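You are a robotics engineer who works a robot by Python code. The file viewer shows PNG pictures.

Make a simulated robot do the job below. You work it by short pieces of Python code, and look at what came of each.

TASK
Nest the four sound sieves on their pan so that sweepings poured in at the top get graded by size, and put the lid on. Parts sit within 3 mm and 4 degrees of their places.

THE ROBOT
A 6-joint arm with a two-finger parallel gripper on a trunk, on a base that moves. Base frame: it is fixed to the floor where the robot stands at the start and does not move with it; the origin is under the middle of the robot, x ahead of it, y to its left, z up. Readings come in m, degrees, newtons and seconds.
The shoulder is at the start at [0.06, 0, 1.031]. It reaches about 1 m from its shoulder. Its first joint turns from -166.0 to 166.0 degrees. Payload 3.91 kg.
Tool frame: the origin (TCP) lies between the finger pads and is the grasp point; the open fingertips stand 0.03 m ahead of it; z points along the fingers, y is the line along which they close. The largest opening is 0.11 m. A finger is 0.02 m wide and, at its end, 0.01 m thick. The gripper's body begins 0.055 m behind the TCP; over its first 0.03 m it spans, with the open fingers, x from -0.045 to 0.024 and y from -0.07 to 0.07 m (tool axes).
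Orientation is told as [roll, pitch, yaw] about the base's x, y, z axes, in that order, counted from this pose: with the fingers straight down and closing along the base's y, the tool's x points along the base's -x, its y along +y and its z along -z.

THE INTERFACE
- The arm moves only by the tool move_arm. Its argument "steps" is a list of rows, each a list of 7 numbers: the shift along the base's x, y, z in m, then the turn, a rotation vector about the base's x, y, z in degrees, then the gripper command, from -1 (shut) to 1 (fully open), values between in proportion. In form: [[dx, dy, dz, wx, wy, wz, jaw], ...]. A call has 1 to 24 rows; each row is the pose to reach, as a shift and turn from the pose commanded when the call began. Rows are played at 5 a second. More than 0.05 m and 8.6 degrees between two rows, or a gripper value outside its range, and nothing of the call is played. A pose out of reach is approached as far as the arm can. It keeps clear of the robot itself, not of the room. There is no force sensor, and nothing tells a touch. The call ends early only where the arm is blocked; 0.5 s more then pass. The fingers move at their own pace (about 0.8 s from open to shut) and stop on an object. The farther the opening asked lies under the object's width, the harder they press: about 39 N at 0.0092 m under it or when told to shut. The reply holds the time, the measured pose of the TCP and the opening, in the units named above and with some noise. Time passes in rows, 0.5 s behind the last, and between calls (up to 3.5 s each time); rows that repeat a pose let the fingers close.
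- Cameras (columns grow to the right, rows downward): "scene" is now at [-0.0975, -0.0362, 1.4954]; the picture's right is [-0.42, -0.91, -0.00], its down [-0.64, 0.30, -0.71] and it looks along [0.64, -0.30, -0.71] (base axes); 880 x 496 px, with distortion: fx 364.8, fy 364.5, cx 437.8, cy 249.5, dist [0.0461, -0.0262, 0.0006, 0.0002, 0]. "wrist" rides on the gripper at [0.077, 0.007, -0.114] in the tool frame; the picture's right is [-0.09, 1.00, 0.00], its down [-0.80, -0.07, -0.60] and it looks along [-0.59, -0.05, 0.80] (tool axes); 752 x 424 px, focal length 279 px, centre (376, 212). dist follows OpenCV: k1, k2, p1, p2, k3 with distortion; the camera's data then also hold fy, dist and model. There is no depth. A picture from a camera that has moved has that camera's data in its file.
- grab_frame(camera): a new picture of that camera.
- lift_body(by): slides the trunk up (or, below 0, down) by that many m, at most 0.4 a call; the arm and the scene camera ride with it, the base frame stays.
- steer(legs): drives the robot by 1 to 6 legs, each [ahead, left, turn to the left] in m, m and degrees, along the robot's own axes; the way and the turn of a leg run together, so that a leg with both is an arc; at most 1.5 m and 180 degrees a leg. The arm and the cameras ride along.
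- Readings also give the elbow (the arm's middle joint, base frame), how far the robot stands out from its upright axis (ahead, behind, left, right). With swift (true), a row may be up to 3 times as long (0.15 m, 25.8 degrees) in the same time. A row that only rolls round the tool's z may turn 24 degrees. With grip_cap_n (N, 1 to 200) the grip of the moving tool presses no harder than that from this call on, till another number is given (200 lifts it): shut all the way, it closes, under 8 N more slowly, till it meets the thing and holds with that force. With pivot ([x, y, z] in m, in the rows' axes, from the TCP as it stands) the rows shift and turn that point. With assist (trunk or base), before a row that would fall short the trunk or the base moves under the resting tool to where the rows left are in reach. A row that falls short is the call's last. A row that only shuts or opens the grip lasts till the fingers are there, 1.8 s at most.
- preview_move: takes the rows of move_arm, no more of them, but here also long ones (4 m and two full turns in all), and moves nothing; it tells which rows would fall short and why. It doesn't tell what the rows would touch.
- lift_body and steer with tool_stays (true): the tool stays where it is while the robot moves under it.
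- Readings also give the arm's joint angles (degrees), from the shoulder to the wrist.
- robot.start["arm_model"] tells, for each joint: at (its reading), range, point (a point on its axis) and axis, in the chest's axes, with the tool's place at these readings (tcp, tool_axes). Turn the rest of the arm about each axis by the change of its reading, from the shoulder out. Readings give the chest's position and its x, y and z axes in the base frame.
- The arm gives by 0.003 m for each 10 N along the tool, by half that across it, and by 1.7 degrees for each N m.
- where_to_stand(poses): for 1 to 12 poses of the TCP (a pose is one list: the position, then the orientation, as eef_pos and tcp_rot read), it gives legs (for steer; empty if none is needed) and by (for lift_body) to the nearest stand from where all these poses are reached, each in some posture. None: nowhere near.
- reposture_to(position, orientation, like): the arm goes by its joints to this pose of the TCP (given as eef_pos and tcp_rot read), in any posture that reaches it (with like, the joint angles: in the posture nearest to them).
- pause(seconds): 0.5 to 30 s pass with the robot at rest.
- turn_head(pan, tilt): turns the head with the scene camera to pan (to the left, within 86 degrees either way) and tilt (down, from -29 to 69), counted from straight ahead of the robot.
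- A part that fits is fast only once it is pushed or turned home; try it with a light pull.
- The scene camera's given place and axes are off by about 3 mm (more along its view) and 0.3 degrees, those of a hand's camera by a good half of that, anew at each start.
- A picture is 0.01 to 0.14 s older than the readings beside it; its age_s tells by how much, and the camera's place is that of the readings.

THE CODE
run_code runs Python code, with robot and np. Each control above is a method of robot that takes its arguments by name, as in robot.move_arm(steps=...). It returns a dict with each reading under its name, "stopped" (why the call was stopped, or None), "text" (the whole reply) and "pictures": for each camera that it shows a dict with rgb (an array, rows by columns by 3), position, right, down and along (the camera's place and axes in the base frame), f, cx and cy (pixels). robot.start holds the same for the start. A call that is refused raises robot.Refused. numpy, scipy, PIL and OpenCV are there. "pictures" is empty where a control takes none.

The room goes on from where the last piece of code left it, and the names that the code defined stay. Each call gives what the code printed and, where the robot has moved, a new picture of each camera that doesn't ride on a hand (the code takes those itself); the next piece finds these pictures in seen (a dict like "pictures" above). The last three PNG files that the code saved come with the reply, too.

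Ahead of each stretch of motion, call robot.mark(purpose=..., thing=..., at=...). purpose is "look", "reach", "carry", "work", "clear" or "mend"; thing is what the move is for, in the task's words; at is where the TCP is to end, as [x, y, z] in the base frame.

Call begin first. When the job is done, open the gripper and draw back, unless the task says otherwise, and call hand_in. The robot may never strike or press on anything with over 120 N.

Request:
begin()

```text
The code runs in /workdir/runs/start0.
time: 0.0
eef_pos: [-0.0838, -0.425, 1.1131]
tcp_rot: [0.1, 0.0, -0.1]
grip_width: 0.11
joint angles: [100.4, 20.6, 0.0, 82.9, 0.0, 76.5, -100.4]
elbow: [0.0392, -0.1028, 1.4494]
trunk travel left (down, up): [-0.446, 0.094]
robot x, y, heading: [0.0025, 0.0002, -0.2]
stands out: [0.28, 0.28, 0.28, 0.495]
chest position: [-0.0008, -0.0014, 1.031]
chest axes: [[1.0, 0.0, 0.0008], [0.0, 1.0, 0.0013], [-0.0008, -0.0013, 1.0]]
head pan, tilt: [-25.0, 44.9]
at 0 s; pictures: scene
```

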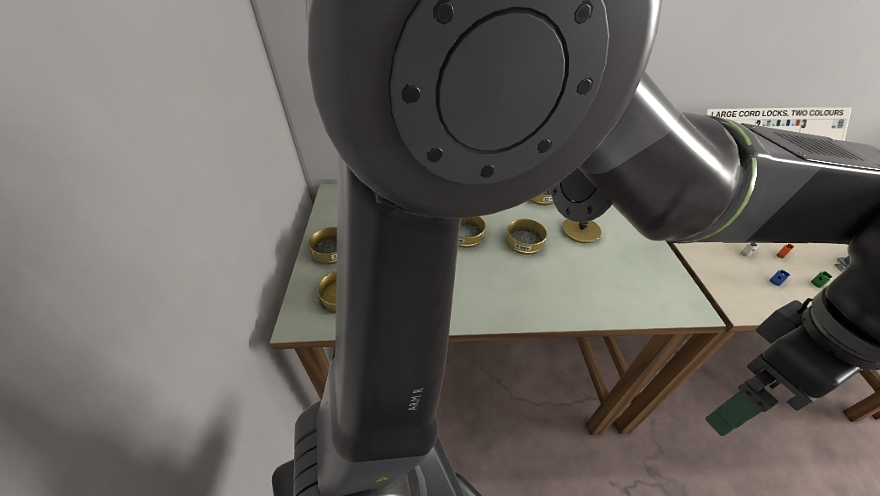

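```python
import json
s=robot.start
for k,v in s.items():
    if k!='pictures': print(k,':',v)
for c,p in s['pictures'].items():
    print(c,{k:v for k,v in p.items() if k!='rgb'})
from PIL import Image
w=robot.grab_frame(camera='wrist')
print(w['text'])
p=w['pictures']['wrist']; print({k:v for k,v in p.items() if k!='rgb'})
Image.fromarray(p['rgb']).save('w0.png')
Image.fromarray(s['pictures']['scene']['rgb']).crop((250,150,750,380)).resize((1500,690),Image.LANCZOS).save('s0.png')
```

```text
stopped : None
text : time: 0.0
eef_pos: [-0.0838, -0.425, 1.1131]
tcp_rot: [0.1, 0.0, -0.1]
grip_width: 0.11
joint angles: [100.4, 20.6, 0.0, 82.9, 0.0, 76.5, -100.4]
elbow: [0.0392, -0.1028, 1.4494]
trunk travel left (down, up): [-0.446, 0.094]
robot x, y, heading: [0.0025, 0.0002, -0.2]
stands out: [0.28, 0.28, 0.28, 0.495]
chest position: [-0.0008, -0.0014, 1.031]
chest axes: [[1.0, 0.0, 0.0008], [0.0, 1.0, 0.0013], [-0.0008, -0.0013, 1.0]]
head pan, tilt: [-25.0, 44.9]
time : 0.0
eef_pos : [-0.0838, -0.425, 1.1131]
tcp_rot : [0.1, 0.0, -0.1]
grip_width : 0.11
joint angles : [100.4, 20.6, 0.0, 82.9, 0.0, 76.5, -100.4]
elbow : [0.0392, -0.1028, 1.4494]
trunk travel left (down, up) : [-0.446, 0.094]
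robot x, y, heading : [0.0025, 0.0002, -0.2]
stands out : [0.28, 0.28, 0.28, 0.495]
chest position : [-0.0008, -0.0014, 1.031]
chest axes : [[1.0, 0.0, 0.0008], [0.0, 1.0, 0.0013], [-0.0008, -0.0013, 1.0]]
head pan, tilt : [-25.0, 44.9]
arm_model : {'at': [100.41, 20.58, 0.0, 82.92, -0.01, 76.48, -100.39], 'range': [[-164.0, 164.0], [-84.0, 118.0], [0.0, 0.0], [2.0, 152.0], [-164.0, 164.0], [-115.0, 115.0], [-172.0, 172.0]], 'point': [[0.0607, 0.0011, -0.1799], [0.0609, 0.0013, 0.0001], [0.0528, -0.0431, 0.1209], [0.0424, -0.1008, 0.4203], [0.0242, -0.1996, 0.345], [-0.0829, -0.422, 0.2882], [-0.083, -0.4221, 0.2182]], 'axis': [[-0.0008, -0.0013, -1.0], [0.9835, -0.1807, -0.0006], [0.0, 0.0, 0.0], [0.9835, -0.1807, -0.0006], [-0.1759, -0.9567, -0.2321], [0.9836, -0.1806, -0.0008], [-0.0011, -0.0014, -1.0]], 'slides': [False, False, False, False, False, False, False], 'tcp': [-0.0831, -0.4223, 0.0832], 'tool_axes': [[-1.0, 0.0003, 0.0011], [0.0003, 1.0, -0.0014], [-0.0011, -0.0014, -1.0]]}
scene {'position': array([-0.0975, -0.0362,  1.4954]), 'right': array([-0.4221, -0.9065, -0.0015]), 'down': array([-0.6396,  0.299 , -0.7081]), 'along': array([ 0.6424, -0.2979, -0.7061]), 'f': 364.8, 'cx': 437.8, 'cy': 249.5, 'fy': 364.5, 'dist': array([ 0.0461, -0.0262,  0.0006,  0.0002,  0.    ]), 'model': 'radial', 'age_s': 0.044}
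wrist {'position': array([-0.163 , -0.4188,  1.2281]), 'right': array([0.0882, 0.9961, 0.0021]), 'down': array([ 0.8008, -0.0721,  0.5946]), 'along': array([ 0.5925, -0.0508, -0.804 ]), 'f': 279.0, 'cx': 376.0, 'cy': 212.0, 'age_s': 0.043}
taken
{'position': array([-0.163 , -0.4188,  1.2281]), 'right': array([0.0882, 0.9961, 0.0021]), 'down': array([ 0.8008, -0.0721,  0.5946]), 'along': array([ 0.5925, -0.0508, -0.804 ]), 'f': 279.0, 'cx': 376.0, 'cy': 212.0, 'age_s': 0.043}
at 0 s; pictures: w0.png, s0.png
```

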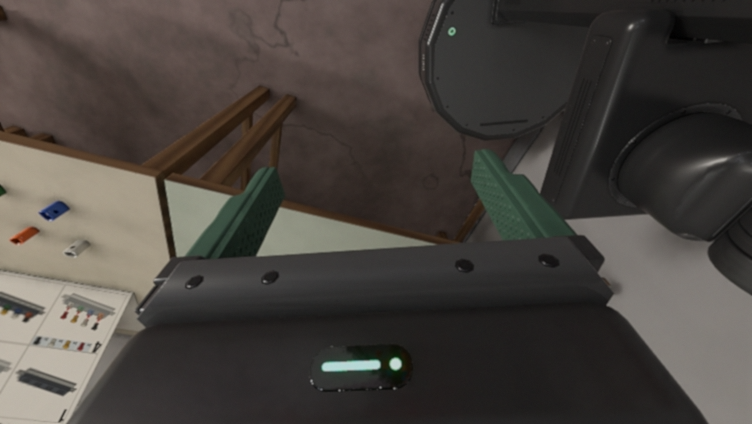

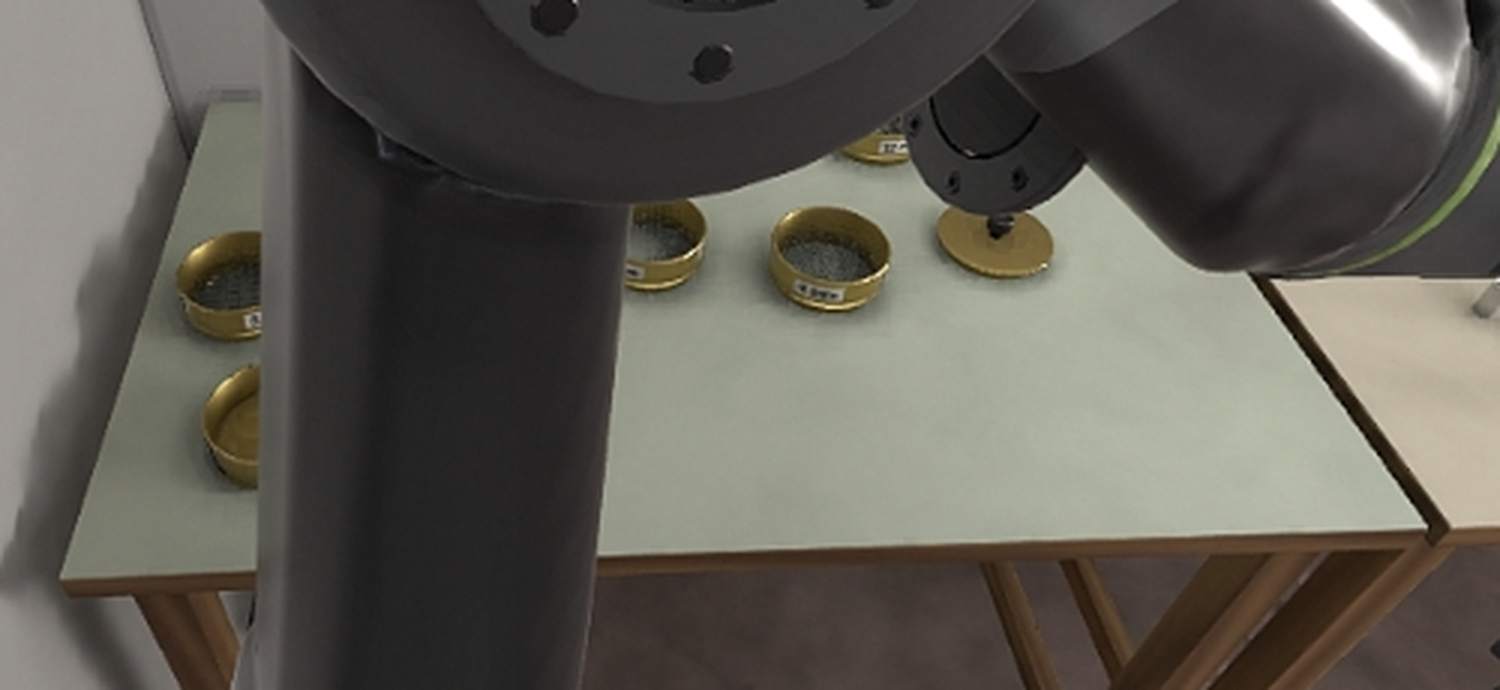

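```python
import cv2
from scipy.spatial.transform import Rotation as Rot
def ray(p,u,v):
    if 'dist' in p:
        K=np.array([[p['f'],0,p['cx']],[0,p.get('fy',p['f']),p['cy']],[0,0,1]])
        x,y=cv2.undistortPoints(np.array([[[u,v]]],float),K,np.array(p['dist']))[0,0]
    else:
        x,y=(u-p['cx'])/p['f'],(v-p['cy'])/p['f']
    d=x*np.array(p['right'])+y*np.array(p['down'])+np.array(p['along'])
    return np.array(p['position']),d/np.linalg.norm(d)
def onz(p,u,v,z):
    o,d=ray(p,u,v); return o+d*(z-o[2])/d[2]
def proj(p,X):
    X=np.atleast_2d(X)-np.array(p['position'])
    x=X@p['right']/(X@p['along']); y=X@p['down']/(X@p['along'])
    if 'dist' in p:
        k1,k2,p1,p2,k3=p['dist']; r2=x*x+y*y; k=1+k1*r2+k2*r2**2+k3*r2**3
        x,y=x*k+2*p1*x*y+p2*(r2+2*x*x), y*k+p1*(r2+2*y*y)+2*p2*x*y
    return np.stack([x*p['f']+p['cx'],y*p.get('fy',p['f'])+p['cy']],1)
def tri(obs):
    A=np.zeros((3,3));b=np.zeros(3)
    for p,u,v in obs:
        o,d=ray(p,u,v);M=np.eye(3)-np.outer(d,d);A+=M;b+=M@o
    X=np.linalg.solve(A,b)
    return X,[ (proj(p,X)[0]-[u,v]).round(1) for p,u,v in obs]
S0=s['pictures']['scene'];W0=p
print(tri([(S0,726,326),(W0,165,179)]))
print(tri([(S0,779,277),(W0,54,210)]))
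print(tri([(S0,786,250),(W0,24,236)]))
for z in (0.75,0.8):
  print(z)
  for n,uv in dict(nl=(271,343),nr=(726,326),fl=(320,184),pan=(340,295),s1=(330,250),s2=(465,235),s3=(527,240),lid=(582,230),s4=(545,195)).items():
    print(n,onz(S0,*uv,z).round(3))
```

```text
(array([ 0.05727677, -0.82545905,  0.7794142 ]), [array([ 0.1, -0.3]), array([ 0.3, -0.3])])
(array([ 0.09471142, -1.05582684,  0.79662571]), [array([ 0.3, -0.2]), array([ 0.6, -0.2])])
(array([ 0.14229554, -1.14757099,  0.8086276 ]), [array([ 0.1, -0.1]), array([ 0.3, -0.1])])
0.75
nl [0.468 0.122 0.75 ]
nr [ 0.063 -0.857  0.75 ]
fl [ 1.051 -0.114  0.75 ]
pan [ 0.537 -0.054  0.75 ]
s1 [ 0.71  -0.068  0.75 ]
s2 [ 0.602 -0.451  0.75 ]
s3 [ 0.505 -0.607  0.75 ]
lid [ 0.472 -0.782  0.75 ]
s4 [ 0.664 -0.79   0.75 ]
0.8
nl [0.43  0.112 0.8  ]
nr [ 0.052 -0.802  0.8  ]
fl [ 0.974 -0.108  0.8  ]
pan [ 0.494 -0.053  0.8  ]
s1 [ 0.656 -0.066  0.8  ]
s2 [ 0.555 -0.423  0.8  ]
s3 [ 0.465 -0.569  0.8  ]
lid [ 0.433 -0.732  0.8  ]
s4 [ 0.613 -0.739  0.8  ]
at 0 s; pictures: none, as the robot has not moved
```

```python
def show(r):
    print(r['text'])
robot.mark(purpose='reach',thing='stand at the table with the sieves',at=[-0.25,-0.57,1.113])
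r=robot.steer(legs=[[0.028,-0.21,-22.2]]); show(r)
S1=r['pictures'].get('scene')
robot.mark(purpose='look',thing='sieves, pan and lid',at=r['eef_pos'])
r=robot.turn_head(pan=5,tilt=42); show(r)
S2=r['pictures'].get('scene')
```

```text
time: 2.0
eef_pos: [-0.2511, -0.5697, 1.1132]
tcp_rot: [0.2, -0.1, -22.2]
grip_width: 0.11
joint angles: [100.4, 20.7, 0.0, 82.8, 0.0, 76.6, -100.4]
elbow: [-0.0153, -0.3184, 1.4502]
trunk travel left (down, up): [-0.446, 0.094]
robot x, y, heading: [-0.012, -0.2063, -22.4]
stands out: [0.28, 0.28, 0.28, 0.496]
chest position: [-0.0152, -0.2091, 1.0327]
chest axes: [[0.9264, -0.3766, 0.0008], [0.3766, 0.9264, 0.0015], [-0.0013, -0.001, 1.0]]
head pan, tilt: [-25.0, 44.9]
time: 3.3
eef_pos: [-0.251, -0.5696, 1.1133]
tcp_rot: [0.1, -0.1, -22.2]
grip_width: 0.11
joint angles: [100.4, 20.6, 0.0, 82.8, 0.0, 76.6, -100.4]
elbow: [-0.0153, -0.3184, 1.4502]
trunk travel left (down, up): [-0.446, 0.094]
robot x, y, heading: [-0.012, -0.2065, -22.4]
stands out: [0.28, 0.28, 0.28, 0.496]
chest position: [-0.0151, -0.2091, 1.0327]
chest axes: [[0.9264, -0.3766, 0.0008], [0.3766, 0.9264, 0.0013], [-0.0012, -0.0009, 1.0]]
head pan, tilt: [4.9, 42.0]
at 3 s; pictures: scene
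```

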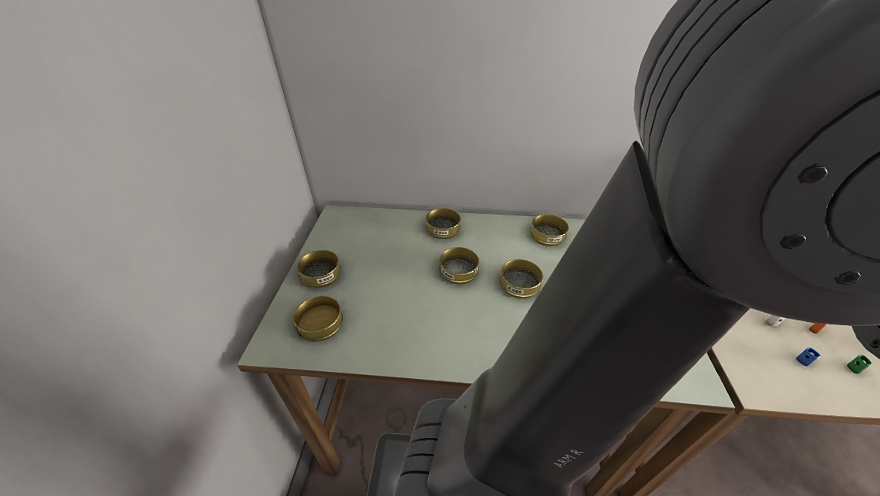

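```python
def avg(cam,n=8):
    ps=[robot.grab_frame(camera=cam)['pictures'][cam] for i in range(n)]
    p=dict(ps[-1]); p['rgbf']=np.mean([q['rgb'].astype(float) for q in ps],0); p['rgb']=p['rgbf'].round().astype(np.uint8)
    for k in ('position','right','down','along'): p[k]=np.mean([q[k] for q in ps],0)
    return p
S2=avg('scene',12)
print({k:v for k,v in S2.items() if k[:3]!='rgb'})
def crop(p,u,v,h,z,gamma=1.0):
    M=np.array([[z,0,(h-u)*z],[0,z,(h-v)*z]],float)
    im=cv2.warpAffine(p['rgb'],M,(int(2*h*z),int(2*h*z)),flags=cv2.INTER_CUBIC)
    if gamma!=1: im=(255*(im/255.)**gamma).astype(np.uint8)
    return im
C=dict(pan=(318,318),A=(319,268),B=(443,223),C=(459,265),D=(521,278),E=(549,229))
t=[crop(S2,*C[k],30,8,0.8) for k in C]
Image.fromarray(np.vstack([np.hstack(t[:3]),np.hstack(t[3:])])).save('a.png')
```

```text
{'position': array([-0.0925, -0.1695,  1.4996]), 'right': array([-0.2961, -0.9551, -0.0012]), 'down': array([-0.6384,  0.1989, -0.7436]), 'along': array([ 0.7105, -0.2195, -0.6686]), 'f': 364.8, 'cx': 437.8, 'cy': 249.5, 'fy': 364.5, 'dist': array([ 0.0461, -0.0262,  0.0006,  0.0002,  0.    ]), 'model': 'radial', 'age_s': 0.03}
at 3 s; pictures: a.png
```

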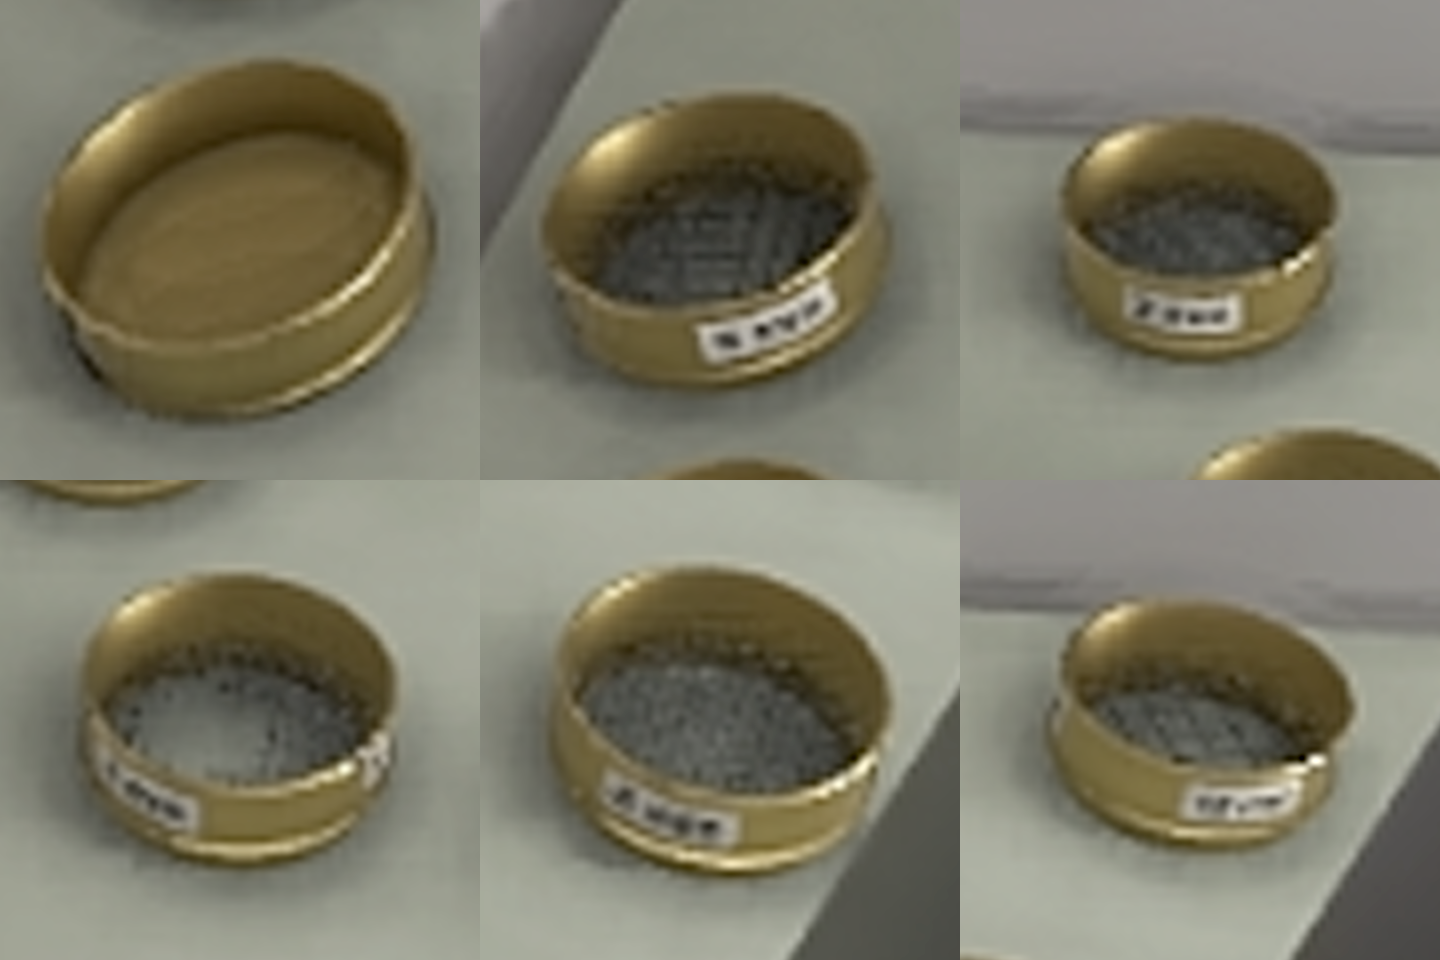

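```python
from scipy.optimize import least_squares
print(tri([(S0,271,343),(S2,239,366)]))
print(tri([(S0,726,326),(S2,735,408),(W0,165,179)]))
print(tri([(S0,320,184),(S2,326,206)]))
rim={'pan':[(43,250),(270,60),(413,170),(180,348),(100,135),(350,285),(70,312),(370,95),(180,80)],
'A':[(545,230),(750,93),(872,180),(670,312),(600,135),(820,262),(570,283),(840,120)],
'B':[(1063,200),(1195,117),(1337,205),(1200,283),(1105,137),(1295,265),(1100,257),(1295,145)],
'C':[(85,675),(235,573),(397,690),(245,795),(135,597),(350,768),(125,755),(350,612)],
'D':[(558,670),(700,565),(892,710),(750,808),(605,590),(860,778),(610,762),(830,615)],
'E':[(1062,670),(1175,597),(1355,708),(1240,775),(1100,615),(1320,763),(1110,735),(1300,635)]}
def fitc(P):
    P=np.array(P)[:,:2]; c=P.mean(0)
    f=least_squares(lambda x:np.linalg.norm(P-x[:2],axis=1)-x[2],[*c,0.05]); return f.x,np.std(f.fun)
est={}
for i,k in enumerate(C):
    uv=[((x-480*(i%3))/8-30+C[k][0],(y-480*(i//3))/8-30+C[k][1]) for x,y in rim[k]]
    x,e=fitc([onz(S2,u,v,0.83) for u,v in uv]); est[k]=x
    print(k,x.round(4),round(e,4))
# heights: near rim and near foot
for k,(u,v1,v2) in dict(B=(1200,283,360),C=(245,795,865),D=(745,808,877),pan=(200,348,422)).items():
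    i=list(C).index(k)
    f=lambda x,y:((x-480*(i%3))/8-30+C[k][0],(y-480*(i//3))/8-30+C[k][1])
    a=onz(S2,*f(u,v1),0.83); o,d=ray(S2,*f(u,v2)); t=np.linalg.norm(a[:2]-o[:2])/np.linalg.norm(d[:2]); print(k,a.round(3),(o+t*d).round(3))
print(onz(S0,582,230,0.79),onz(S0,563,229,0.79),onz(S0,601,233,0.79))
Image.fromarray(np.hstack([crop(S0,582,228,30,10,0.8),crop(S0,527,236,30,10,0.8)])).save('a.png')
```

```text
(array([0.44348372, 0.11568029, 0.77921545]), [array([0.3, 0.7]), array([-0.1, -0.8])])
(array([ 0.05596428, -0.82287543,  0.78178081]), [array([ 0.4, -0. ]), array([-0.3, -0.5]), array([ 0.5, -0.4])])
(array([ 0.98880142, -0.10978351,  0.78753183]), [array([0.3, 0.8]), array([-0.2, -0.8])])
pan [ 0.4941 -0.0602  0.0509] 0.0008
A [ 0.6635 -0.0722  0.0519] 0.0006
B [ 0.7524 -0.4469  0.0523] 0.001
C [ 0.5625 -0.4306  0.0526] 0.0008
D [ 0.4686 -0.5656  0.0529] 0.0011
E [ 0.6262 -0.7387  0.0526] 0.0011
B [ 0.703 -0.431  0.83 ] [ 0.703 -0.432  0.793]
C [ 0.512 -0.414  0.83 ] [ 0.511 -0.416  0.797]
D [ 0.418 -0.548  0.83 ] [ 0.416 -0.552  0.8  ]
pan [ 0.444 -0.05   0.83 ] [ 0.443 -0.043  0.8  ]
[ 0.44101547 -0.74238401  0.79      ] [ 0.46742513 -0.69631592  0.79      ] [ 0.40829682 -0.78200008  0.79      ]
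at 3 s; pictures: a.png
```

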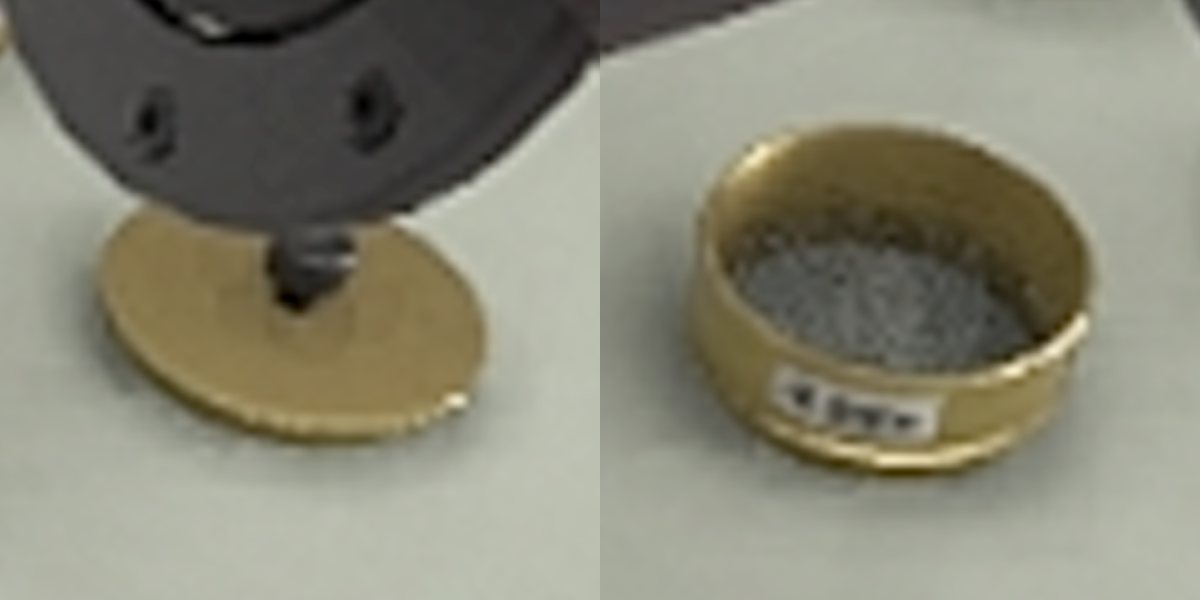

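```python
R0=np.diag([-1.,1,-1])
def Rof(rpy): return Rot.from_euler('xyz',rpy,degrees=True).as_matrix()@R0
def rpy_of(R): return Rot.from_matrix(R@R0.T).as_euler('xyz',degrees=True)
def jaw_of(w): return float(np.clip(2*w/0.11-1,-1,1))
cmd=dict(p=np.array(r['eef_pos']),R=Rof(r['tcp_rot']),j=1.0)
def left(y): return np.array([-np.sin(np.radians(y)),np.cos(np.radians(y)),0])
def fwd(y): return np.array([np.cos(np.radians(y)),np.sin(np.radians(y)),0])
def bez(P,n=400):
    P=np.array(P,float); t=np.linspace(0,1,n)[:,None,None]; Q=np.repeat(P[None],n,0)
    while Q.shape[1]>1: Q=Q[:,:-1]*(1-t)+Q[:,1:]*t
    return Q[:,0]
def plan(curve,R1,j1=None,vmax=0.046,acc=0.018,dec=0.012,rot=(0,1),jw=(0,1),nmin=2):
    """rows along a curve (absolute points), eased, with the turn and the jaw blended in"""
    curve=np.array(curve); sL=np.r_[0,np.cumsum(np.linalg.norm(np.diff(curve,axis=0),axis=1))]; L=sL[-1]
    rv=Rot.from_matrix(R1@cmd['R'].T).as_rotvec(degrees=True)
    j1=cmd['j'] if j1 is None else j1
    for n in range(nmin,80):
        i=np.arange(n); v=np.minimum(np.minimum(acc*(i+1),dec*(n-i)),vmax)
        if v.sum()<L: continue
        f=np.cumsum(v)/v.sum()
        sm=lambda ab:(lambda x:x*x*(3-2*x))(np.clip((f-ab[0])/(ab[1]-ab[0]),0,1))
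        g=sm(rot)
        if np.max(np.diff(np.r_[0,g]))*np.linalg.norm(rv)<8.3: break
    h=sm(jw)
    P=np.stack([np.interp(f*L,sL,curve[:,k]) for k in range(3)],1)
    return [[*(P[k]-cmd['p']),*(rv*g[k]),cmd['j']+(j1-cmd['j'])*h[k]] for k in range(n)]
last=r
def play(rows,**kw):
    global last
    rows=[[float(x) for x in q] for q in rows]
    assert len(rows)<=24,len(rows)
    last=robot.move_arm(steps=rows,**kw)
    q=np.array(rows[-1])
    cmd['p']=cmd['p']+q[:3]; cmd['R']=Rot.from_rotvec(q[3:6],degrees=True).as_matrix()@cmd['R']; cmd['j']=q[6]
    print('t',last['time'],'stopped',last['stopped'],'pos',last['eef_pos'],'cmd',cmd['p'].round(4),'rot',last['tcp_rot'],'cmd',rpy_of(cmd['R']).round(1),'grip',last['grip_width'],'j',last['joint angles'])
    return last
def prev(rows): print(len(rows),robot.preview_move(steps=[[float(x) for x in q] for q in rows])['text'])
# wrist camera in the tool frame
Rt=Rof(s['tcp_rot']); pt=np.array(s['eef_pos'])
camT={k:Rt.T@W0[k] for k in ('right','down','along')}; camT['position']=Rt.T@(W0['position']-pt); print(camT)
def wcam(p,R):
    c={k:R@camT[k] for k in ('right','down','along')}; c['position']=p+R@camT['position']; c.update(f=279.,cx=376.,cy=212.); return c
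obj={k:np.array([*est[k][:2],0.825]) for k in est}; obj['lid']=np.array([0.441,-0.742,0.79])
P1=np.array([0.565,-0.535,0.99]); R1=Rof([0,0,-35])
c=wcam(P1,R1)
for k in obj: print(k,proj(c,obj[k]).round())
rows=plan(bez([cmd['p'],[0.15,-0.66,1.10],P1]),R1,jaw_of(0.036),jw=(0.3,0.9)); prev(rows)
```

```text
{'right': array([-8.64613441e-02,  9.96254569e-01, -3.61209192e-04]), 'down': array([-0.80092462, -0.06966435, -0.59472249]), 'along': array([-0.59258776, -0.05116898,  0.80391192]), 'position': array([ 0.0792107 ,  0.00626246, -0.11498925])}
pan [[ 1891. -1649.]]
A [[1207. -346.]]
B [[538. 184.]]
C [[471.  21.]]
D [[277.  42.]]
E [[290. 242.]]
lid [[171. 132.]]
21 every row is in reach
at 3 s; pictures: scene
```

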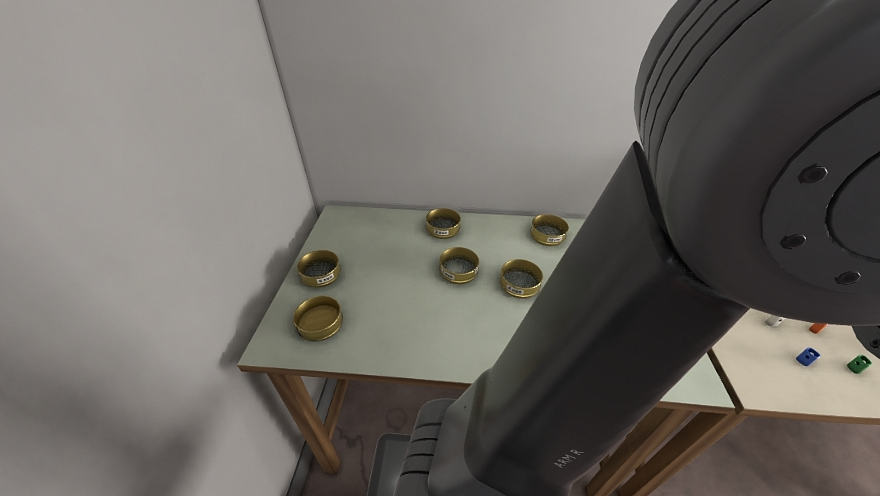

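```python
P1=np.array([0.535,-0.535,1.01]); R1=Rof([0,0,-28])
c=wcam(P1,R1)
for k in obj: print(k,proj(c,obj[k]).round())
rows=plan(bez([cmd['p'],[0.15,-0.65,1.10],P1]),R1,jaw_of(0.036),jw=(0.3,0.9))
robot.mark(purpose='reach',thing='2 mm sieve',at=P1.tolist())
play(rows)
W1=avg('wrist',8)
def big(p,name,z=2,gamma=0.85):
    im=cv2.resize(p['rgb'],None,fx=z,fy=z,interpolation=cv2.INTER_CUBIC)
    Image.fromarray((255*(im/255.)**gamma).astype(np.uint8)).save(name)
big(W1,'w.png')
```

```text
pan [[1294. -641.]]
A [[1007. -105.]]
B [[522. 207.]]
C [[483.  65.]]
D [[311.  58.]]
E [[292. 237.]]
lid [[190. 122.]]
t 8.5 stopped None pos [0.5347, -0.5366, 1.0119] cmd [ 0.535 -0.535  1.01 ] rot [0.1, 0.0, -28.1] cmd [  0.   0. -28.] grip 0.0361 j [3.4, 42.1, 0.0, 67.2, 0.0, 70.5, 2.6]
at 9 s; pictures: scene, w.png
```

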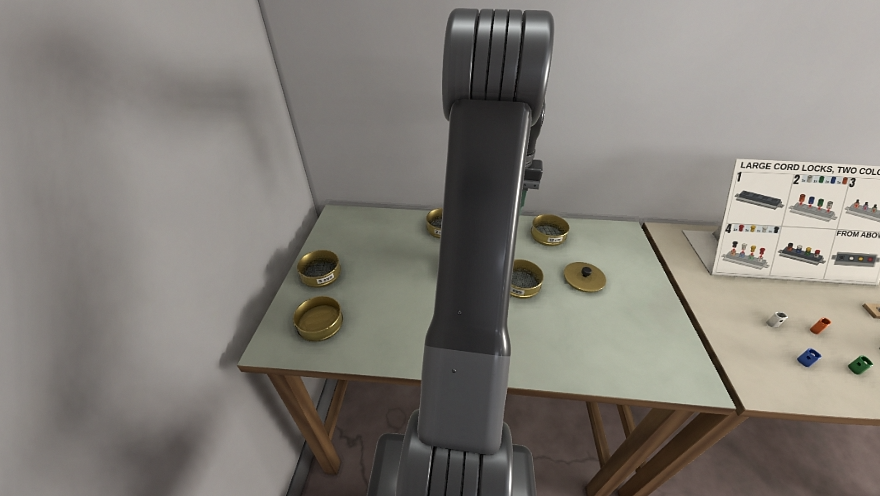

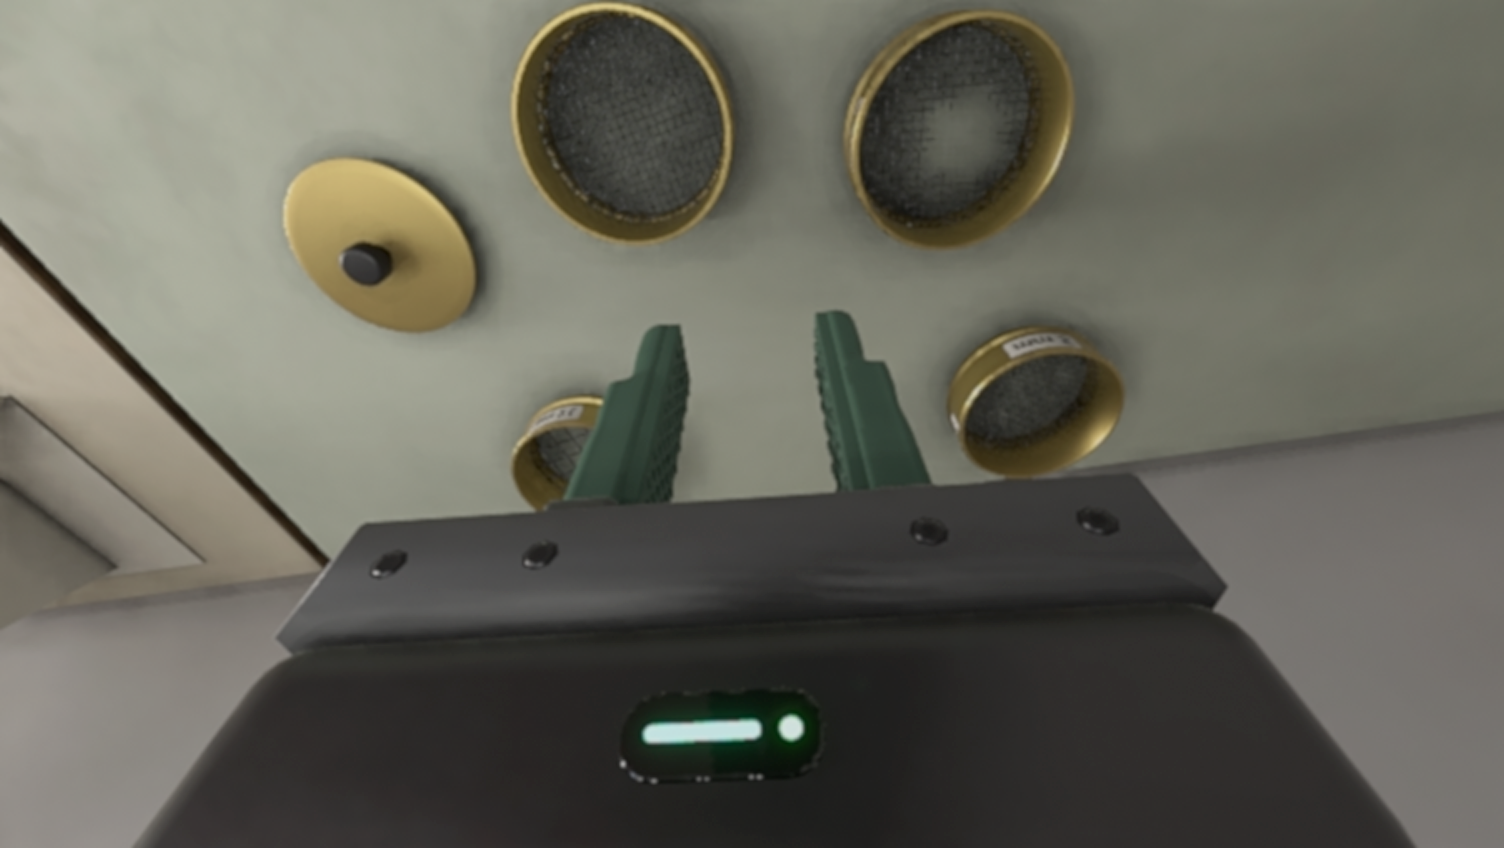

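```python
S3=avg('scene',12)
t=[crop(W1,312,62,65,5.5),crop(W1,480,65,65,5.5),crop(W1,518,200,50,7.15)[::-1,::-1],crop(W1,190,122,55,6.5)]
t=[cv2.resize(x,(715,715)) for x in t]
Image.fromarray(np.vstack([np.hstack(t[:2]),np.hstack(t[2:])])).save('a.png')
Image.fromarray(np.hstack([crop(S3,585,277,30,10,0.8),crop(W1,282,222,30,10,0.8)[::-1,::-1]])).save('b.png')
print({k:v for k,v in W1.items() if k[:3]!='rgb'})
```

```text
{'position': array([ 0.4696, -0.4947,  1.1254]), 'right': array([0.5474, 0.8368, 0.0009]), 'down': array([ 0.6707, -0.4394,  0.5977]), 'along': array([ 0.5005, -0.3266, -0.8018]), 'f': 279.0, 'cx': 376.0, 'cy': 212.0, 'age_s': 0.051}
at 9 s; pictures: a.png, b.png
```

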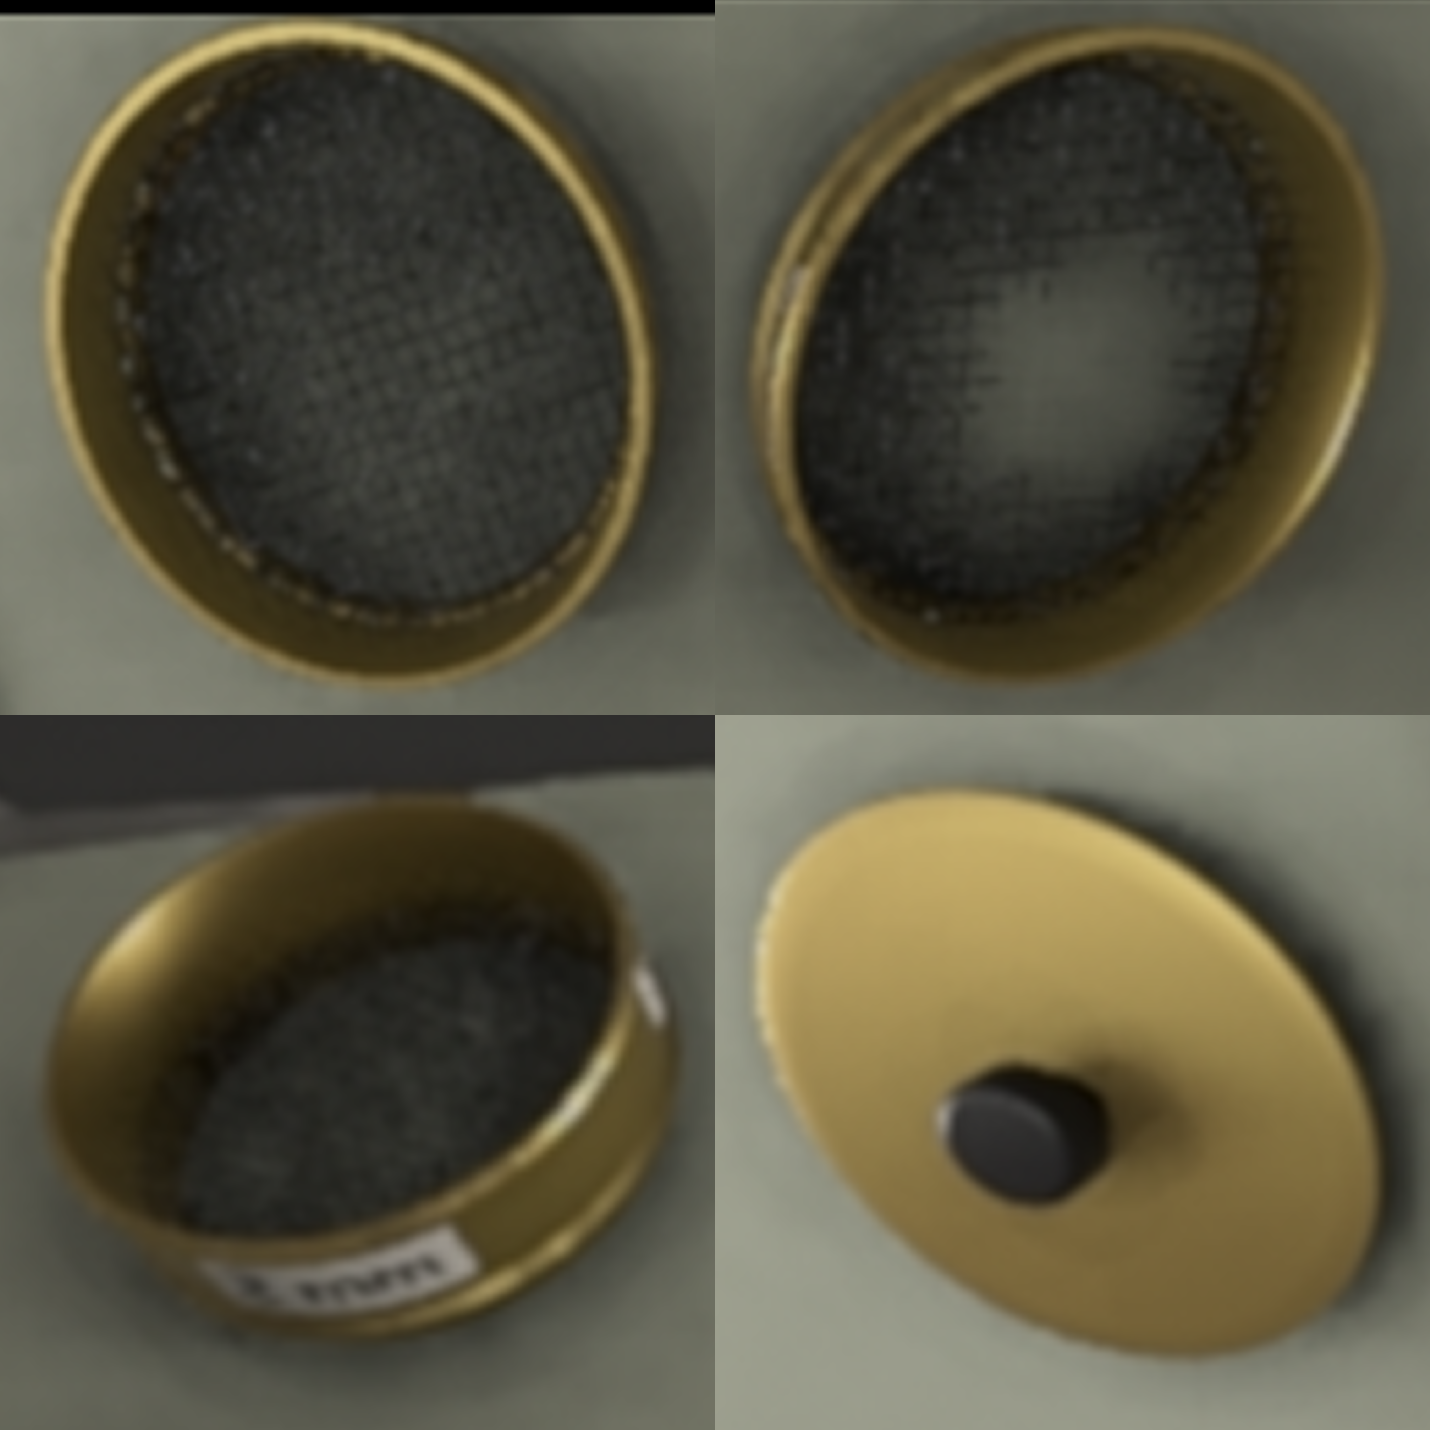

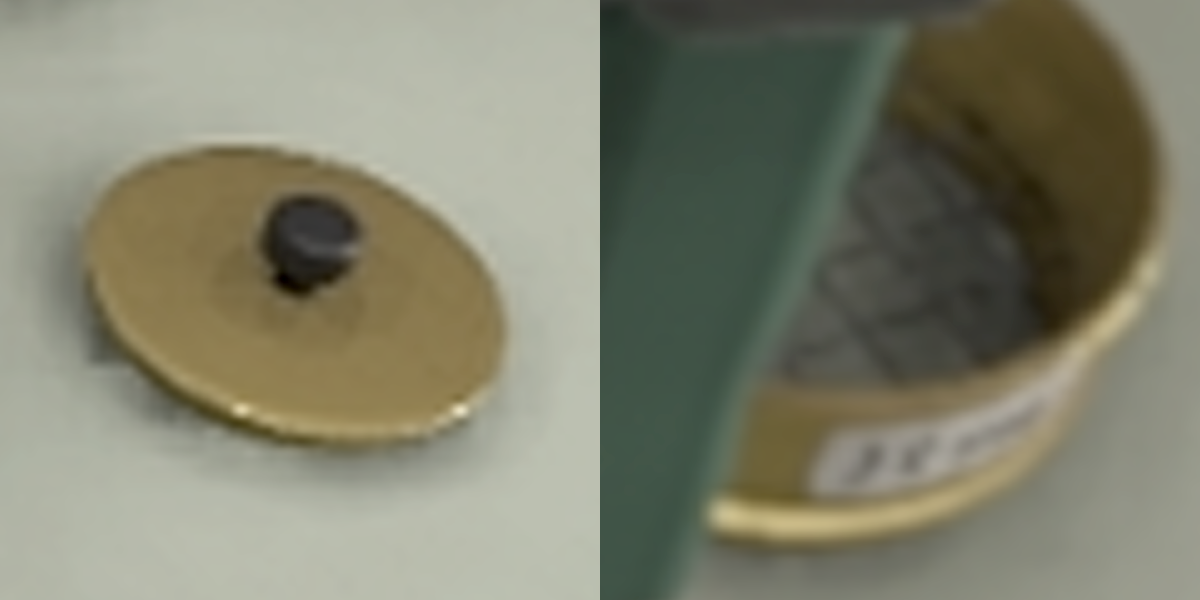

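```python
from scipy.ndimage import map_coordinates, gaussian_filter1d
def circ(c,r,a,n=None):
    a=np.radians(np.atleast_1d(a)); e1=np.array([1.,0,0]); e2=np.array([0,1.,0])
    if n is not None:
        n=np.array(n)/np.linalg.norm(n); e1=e1-n*(e1@n); e1/=np.linalg.norm(e1); e2=np.cross(n,e1)
    return np.array(c)+r*(np.cos(a)[:,None]*e1+np.sin(a)[:,None]*e2)
def chan(p,kind):
    f=p['rgbf']
    if kind=='y': return f[...,0]-f[...,2]
    if kind=='yn': return 100*(f[...,0]-f[...,2])/(f[...,0]+f[...,2]+30)
    if kind=='r': return f[...,0]
    return f.mean(2)
def edges(p,c,r,angs,kind='y',sign=-1,w=4,n=None,thr=2):
    """edge points near a projected circle; sign -1: the channel falls going outward"""
    im=chan(p,kind); out=[]
    for a in angs:
        q=proj(p,circ(c,r,[a-1,a,a+1],n)); t=q[2]-q[0]; nn=np.array([t[1],-t[0]]); nn/=np.linalg.norm(nn); t/=np.linalg.norm(t)
        if nn@(proj(p,circ(c,r*1.02,a,n))[0]-q[1])<0: nn=-nn
        ss=np.arange(-w-2,w+2.01,0.1); pts=q[1]+ss[:,None]*nn
        if pts[:,0].min()<1 or pts[:,1].min()<1 or pts[:,0].max()>im.shape[1]-2 or pts[:,1].max()>im.shape[0]-2: continue
        pr=np.mean([map_coordinates(im,[(pts+k*t)[:,1],(pts+k*t)[:,0]],order=1) for k in(-1,0,1)],0)
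        g=sign*gaussian_filter1d(pr,6,order=1)*10; g[np.abs(ss)>w]=-1e9; i=np.argmax(g)
        if g[i]>thr and abs(ss[i])<w-0.15: out.append(pts[i])
    return np.array(out).reshape(-1,2)
def cres(p,E,c,r,n=None):
    """pixel distance of edge points from the projected circle"""
    Q=proj(p,circ(c,r,np.arange(0,360,0.5),n)); d=np.linalg.norm(E[:,None]-Q[None],axis=2); i=d.argmin(1)
    t=Q[(i+1)%len(Q)]-Q[i-1]; t/=np.linalg.norm(t,axis=1)[:,None]; e=E-Q[i]
    return e[:,0]*t[:,1]-e[:,1]*t[:,0]
def farang(p,c,half=85,step=4):
    d=np.array(c[:2])-p['position'][:2]; a=np.degrees(np.arctan2(d[1],d[0])); return np.arange(a-half,a+half+.1,step)
def draw(p,u,v,h,z,circs=(),pts=(),gamma=0.85):
    im=crop(p,u,v,h,z,gamma).copy()
    for cc in circs:
        Q=(proj(p,circ(cc[0],cc[1],np.arange(0,360,3),cc[2] if len(cc)>2 else None))-[u-h,v-h])*z
        for q in Q: cv2.circle(im,(int(round(q[0])),int(round(q[1]))),1,(255,0,0),-1)
    for E in pts:
        for q in (np.array(E)-[u-h,v-h])*z: cv2.circle(im,(int(round(q[0])),int(round(q[1]))),2,(0,255,255),-1)
    return im
X={k:np.array([*est[k][:2]]) for k in 'BCD'}; zr=0.825; ro=0.053
for k in X: X[k]=onz(S2,*proj(S2,[*X[k],0.83])[0],zr)[:2]
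for it in range(4):
    ob=[]
    for k in 'BCD':
        for p in (W1,S2):
            c=[*X[k],zr]; ang=farang(p,c,85 if p is S2 else (80 if k=='B' else 110))
            ob.append((k,p,edges(p,c,ro,ang,'yn',-1,w=[7,4,2.5,2][it] if p is W1 else 2)))
    def F(x): return np.concatenate([cres(p,E,[*x[2*'BCD'.index(k):][:2],x[6]],x[7]) for k,p,E in ob if len(E)])
    f=least_squares(F,[*X['B'],*X['C'],*X['D'],zr,ro],loss='soft_l1',f_scale=0.4,x_scale=0.001)
    x=f.x; X=dict(B=x[:2],C=x[2:4],D=x[4:6]); zr,ro=x[6:]; print(x.round(4),np.std(f.fun).round(2))
t=[]
for k,p,E in ob:
    c=[*X[k],zr]; u,v=proj(p,c)[0]; h=70 if p is W1 else 30
    t.append(cv2.resize(draw(p,u,v,h,480/2/h,[(c,ro)],[E]),(480,480)))
Image.fromarray(np.vstack([np.hstack(t[::2]),np.hstack(t[1::2])])).save('a.png')
print(tri([(W1,181,132),(S3,586.2,269.3)]))
```

```text
[ 0.7663 -0.452   0.5727 -0.4363  0.4781 -0.5744  0.8159  0.0539] 0.79
[ 0.7668 -0.4518  0.5731 -0.4359  0.4788 -0.5749  0.8161  0.0534] 0.73
[ 0.7668 -0.4518  0.5731 -0.4358  0.4789 -0.5749  0.8162  0.0534] 0.63
[ 0.7669 -0.4518  0.5732 -0.4356  0.4789 -0.5751  0.8162  0.0532] 0.62
(array([ 0.44601851, -0.74312581,  0.81574017]), [array([ 0.8, -0.6]), array([ 0.3, -0.2])])
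at 9 s; pictures: a.png
```

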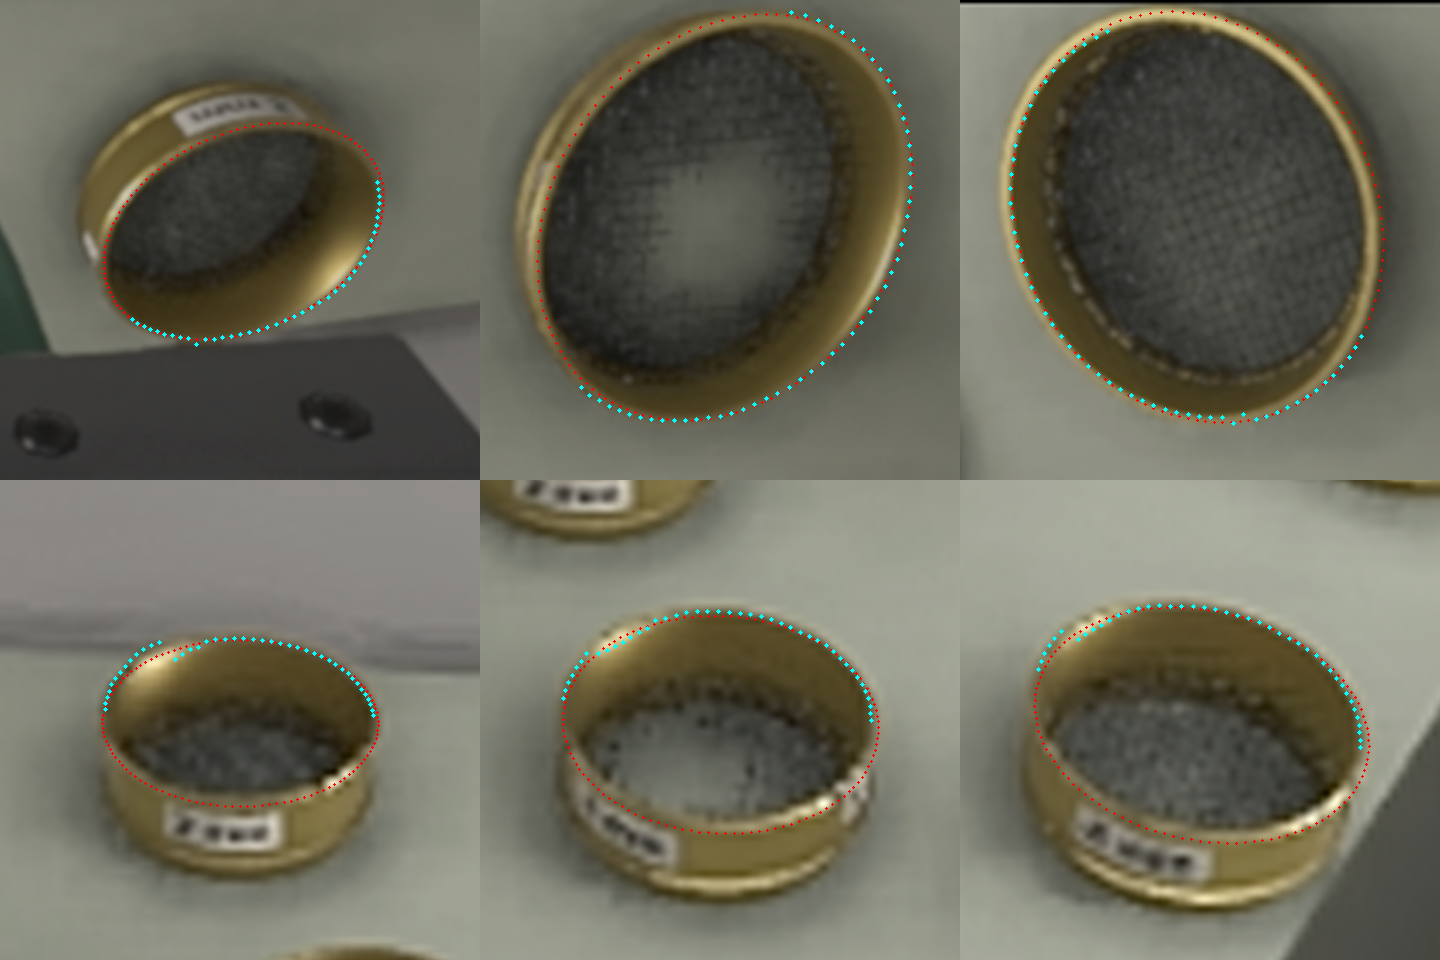

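```python
for it in range(4):
    ob=[]
    for k in 'BCD':
        for p in (W1,S2):
            c=[*X[k],zr]; ang=farang(p,c,85 if p is S2 else (80 if k=='B' else 100))
            ob.append((k,p,edges(p,c,ro,ang,'y',-1,w=[6,4,2.5,2][it] if p is W1 else 2)))
    f=least_squares(F,[*X['B'],*X['C'],*X['D'],zr,ro],loss='soft_l1',f_scale=0.4,x_scale=0.001)
    x=f.x; X=dict(B=x[:2],C=x[2:4],D=x[4:6]); zr,ro=x[6:]; print(x.round(4),np.std(f.fun).round(2))
t=[]
for k,p,E in ob:
    c=[*X[k],zr]; u,v=proj(p,c)[0]; h=70 if p is W1 else 30
    t.append(cv2.resize(draw(p,u,v,h,480/2/h,[(c,ro)],[E]),(480,480)))
Image.fromarray(np.vstack([np.hstack(t[::2]),np.hstack(t[1::2])])).save('a.png')
```

```text
[ 0.7642 -0.4536  0.5717 -0.4374  0.4775 -0.5765  0.8185  0.0537] 0.51
[ 0.7642 -0.4535  0.5717 -0.4374  0.4775 -0.5765  0.8185  0.0537] 0.5
[ 0.7642 -0.4535  0.5717 -0.4374  0.4775 -0.5765  0.8186  0.0537] 0.51
[ 0.7642 -0.4535  0.5717 -0.4374  0.4775 -0.5765  0.8186  0.0537] 0.5
at 9 s; pictures: a.png
```

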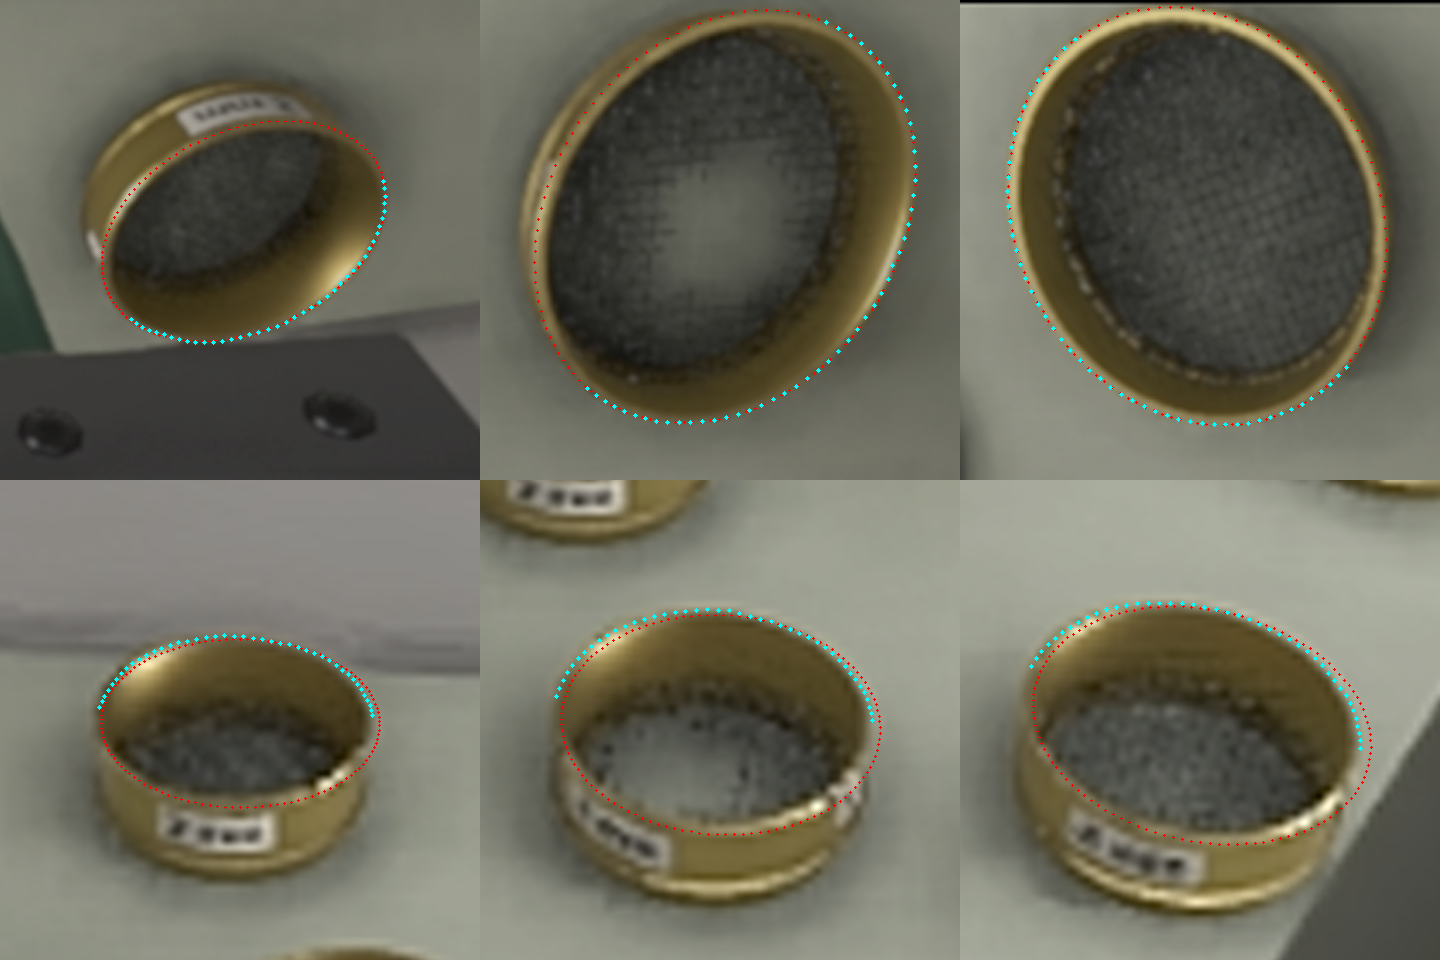

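```python
RW=0.0522
yawB=-45
G=np.array([*X['B'],0])-RW*left(yawB)
P2=G+[0,0,0.895]
rows=plan(bez([cmd['p'],G+[-0.03,-0.008,0.97],P2]),Rof([0,0,yawB]),jaw_of(0.03)); prev(rows)
robot.mark(purpose='reach',thing='2 mm sieve',at=[G[0],G[1],0.828])
play(rows)
W2=avg('wrist',8); big(W2,'w.png')
```

```text
8 every row is in reach
t 10.7 stopped None pos [0.7273, -0.4873, 0.8951] cmd [ 0.7272 -0.4904  0.895 ] rot [-0.2, 0.1, -45.1] cmd [  0.   0. -45.] grip 0.0312 j [-6.7, 69.8, 0.0, 32.5, -0.2, 77.8, 29.7]
at 11 s; pictures: scene, w.png
```

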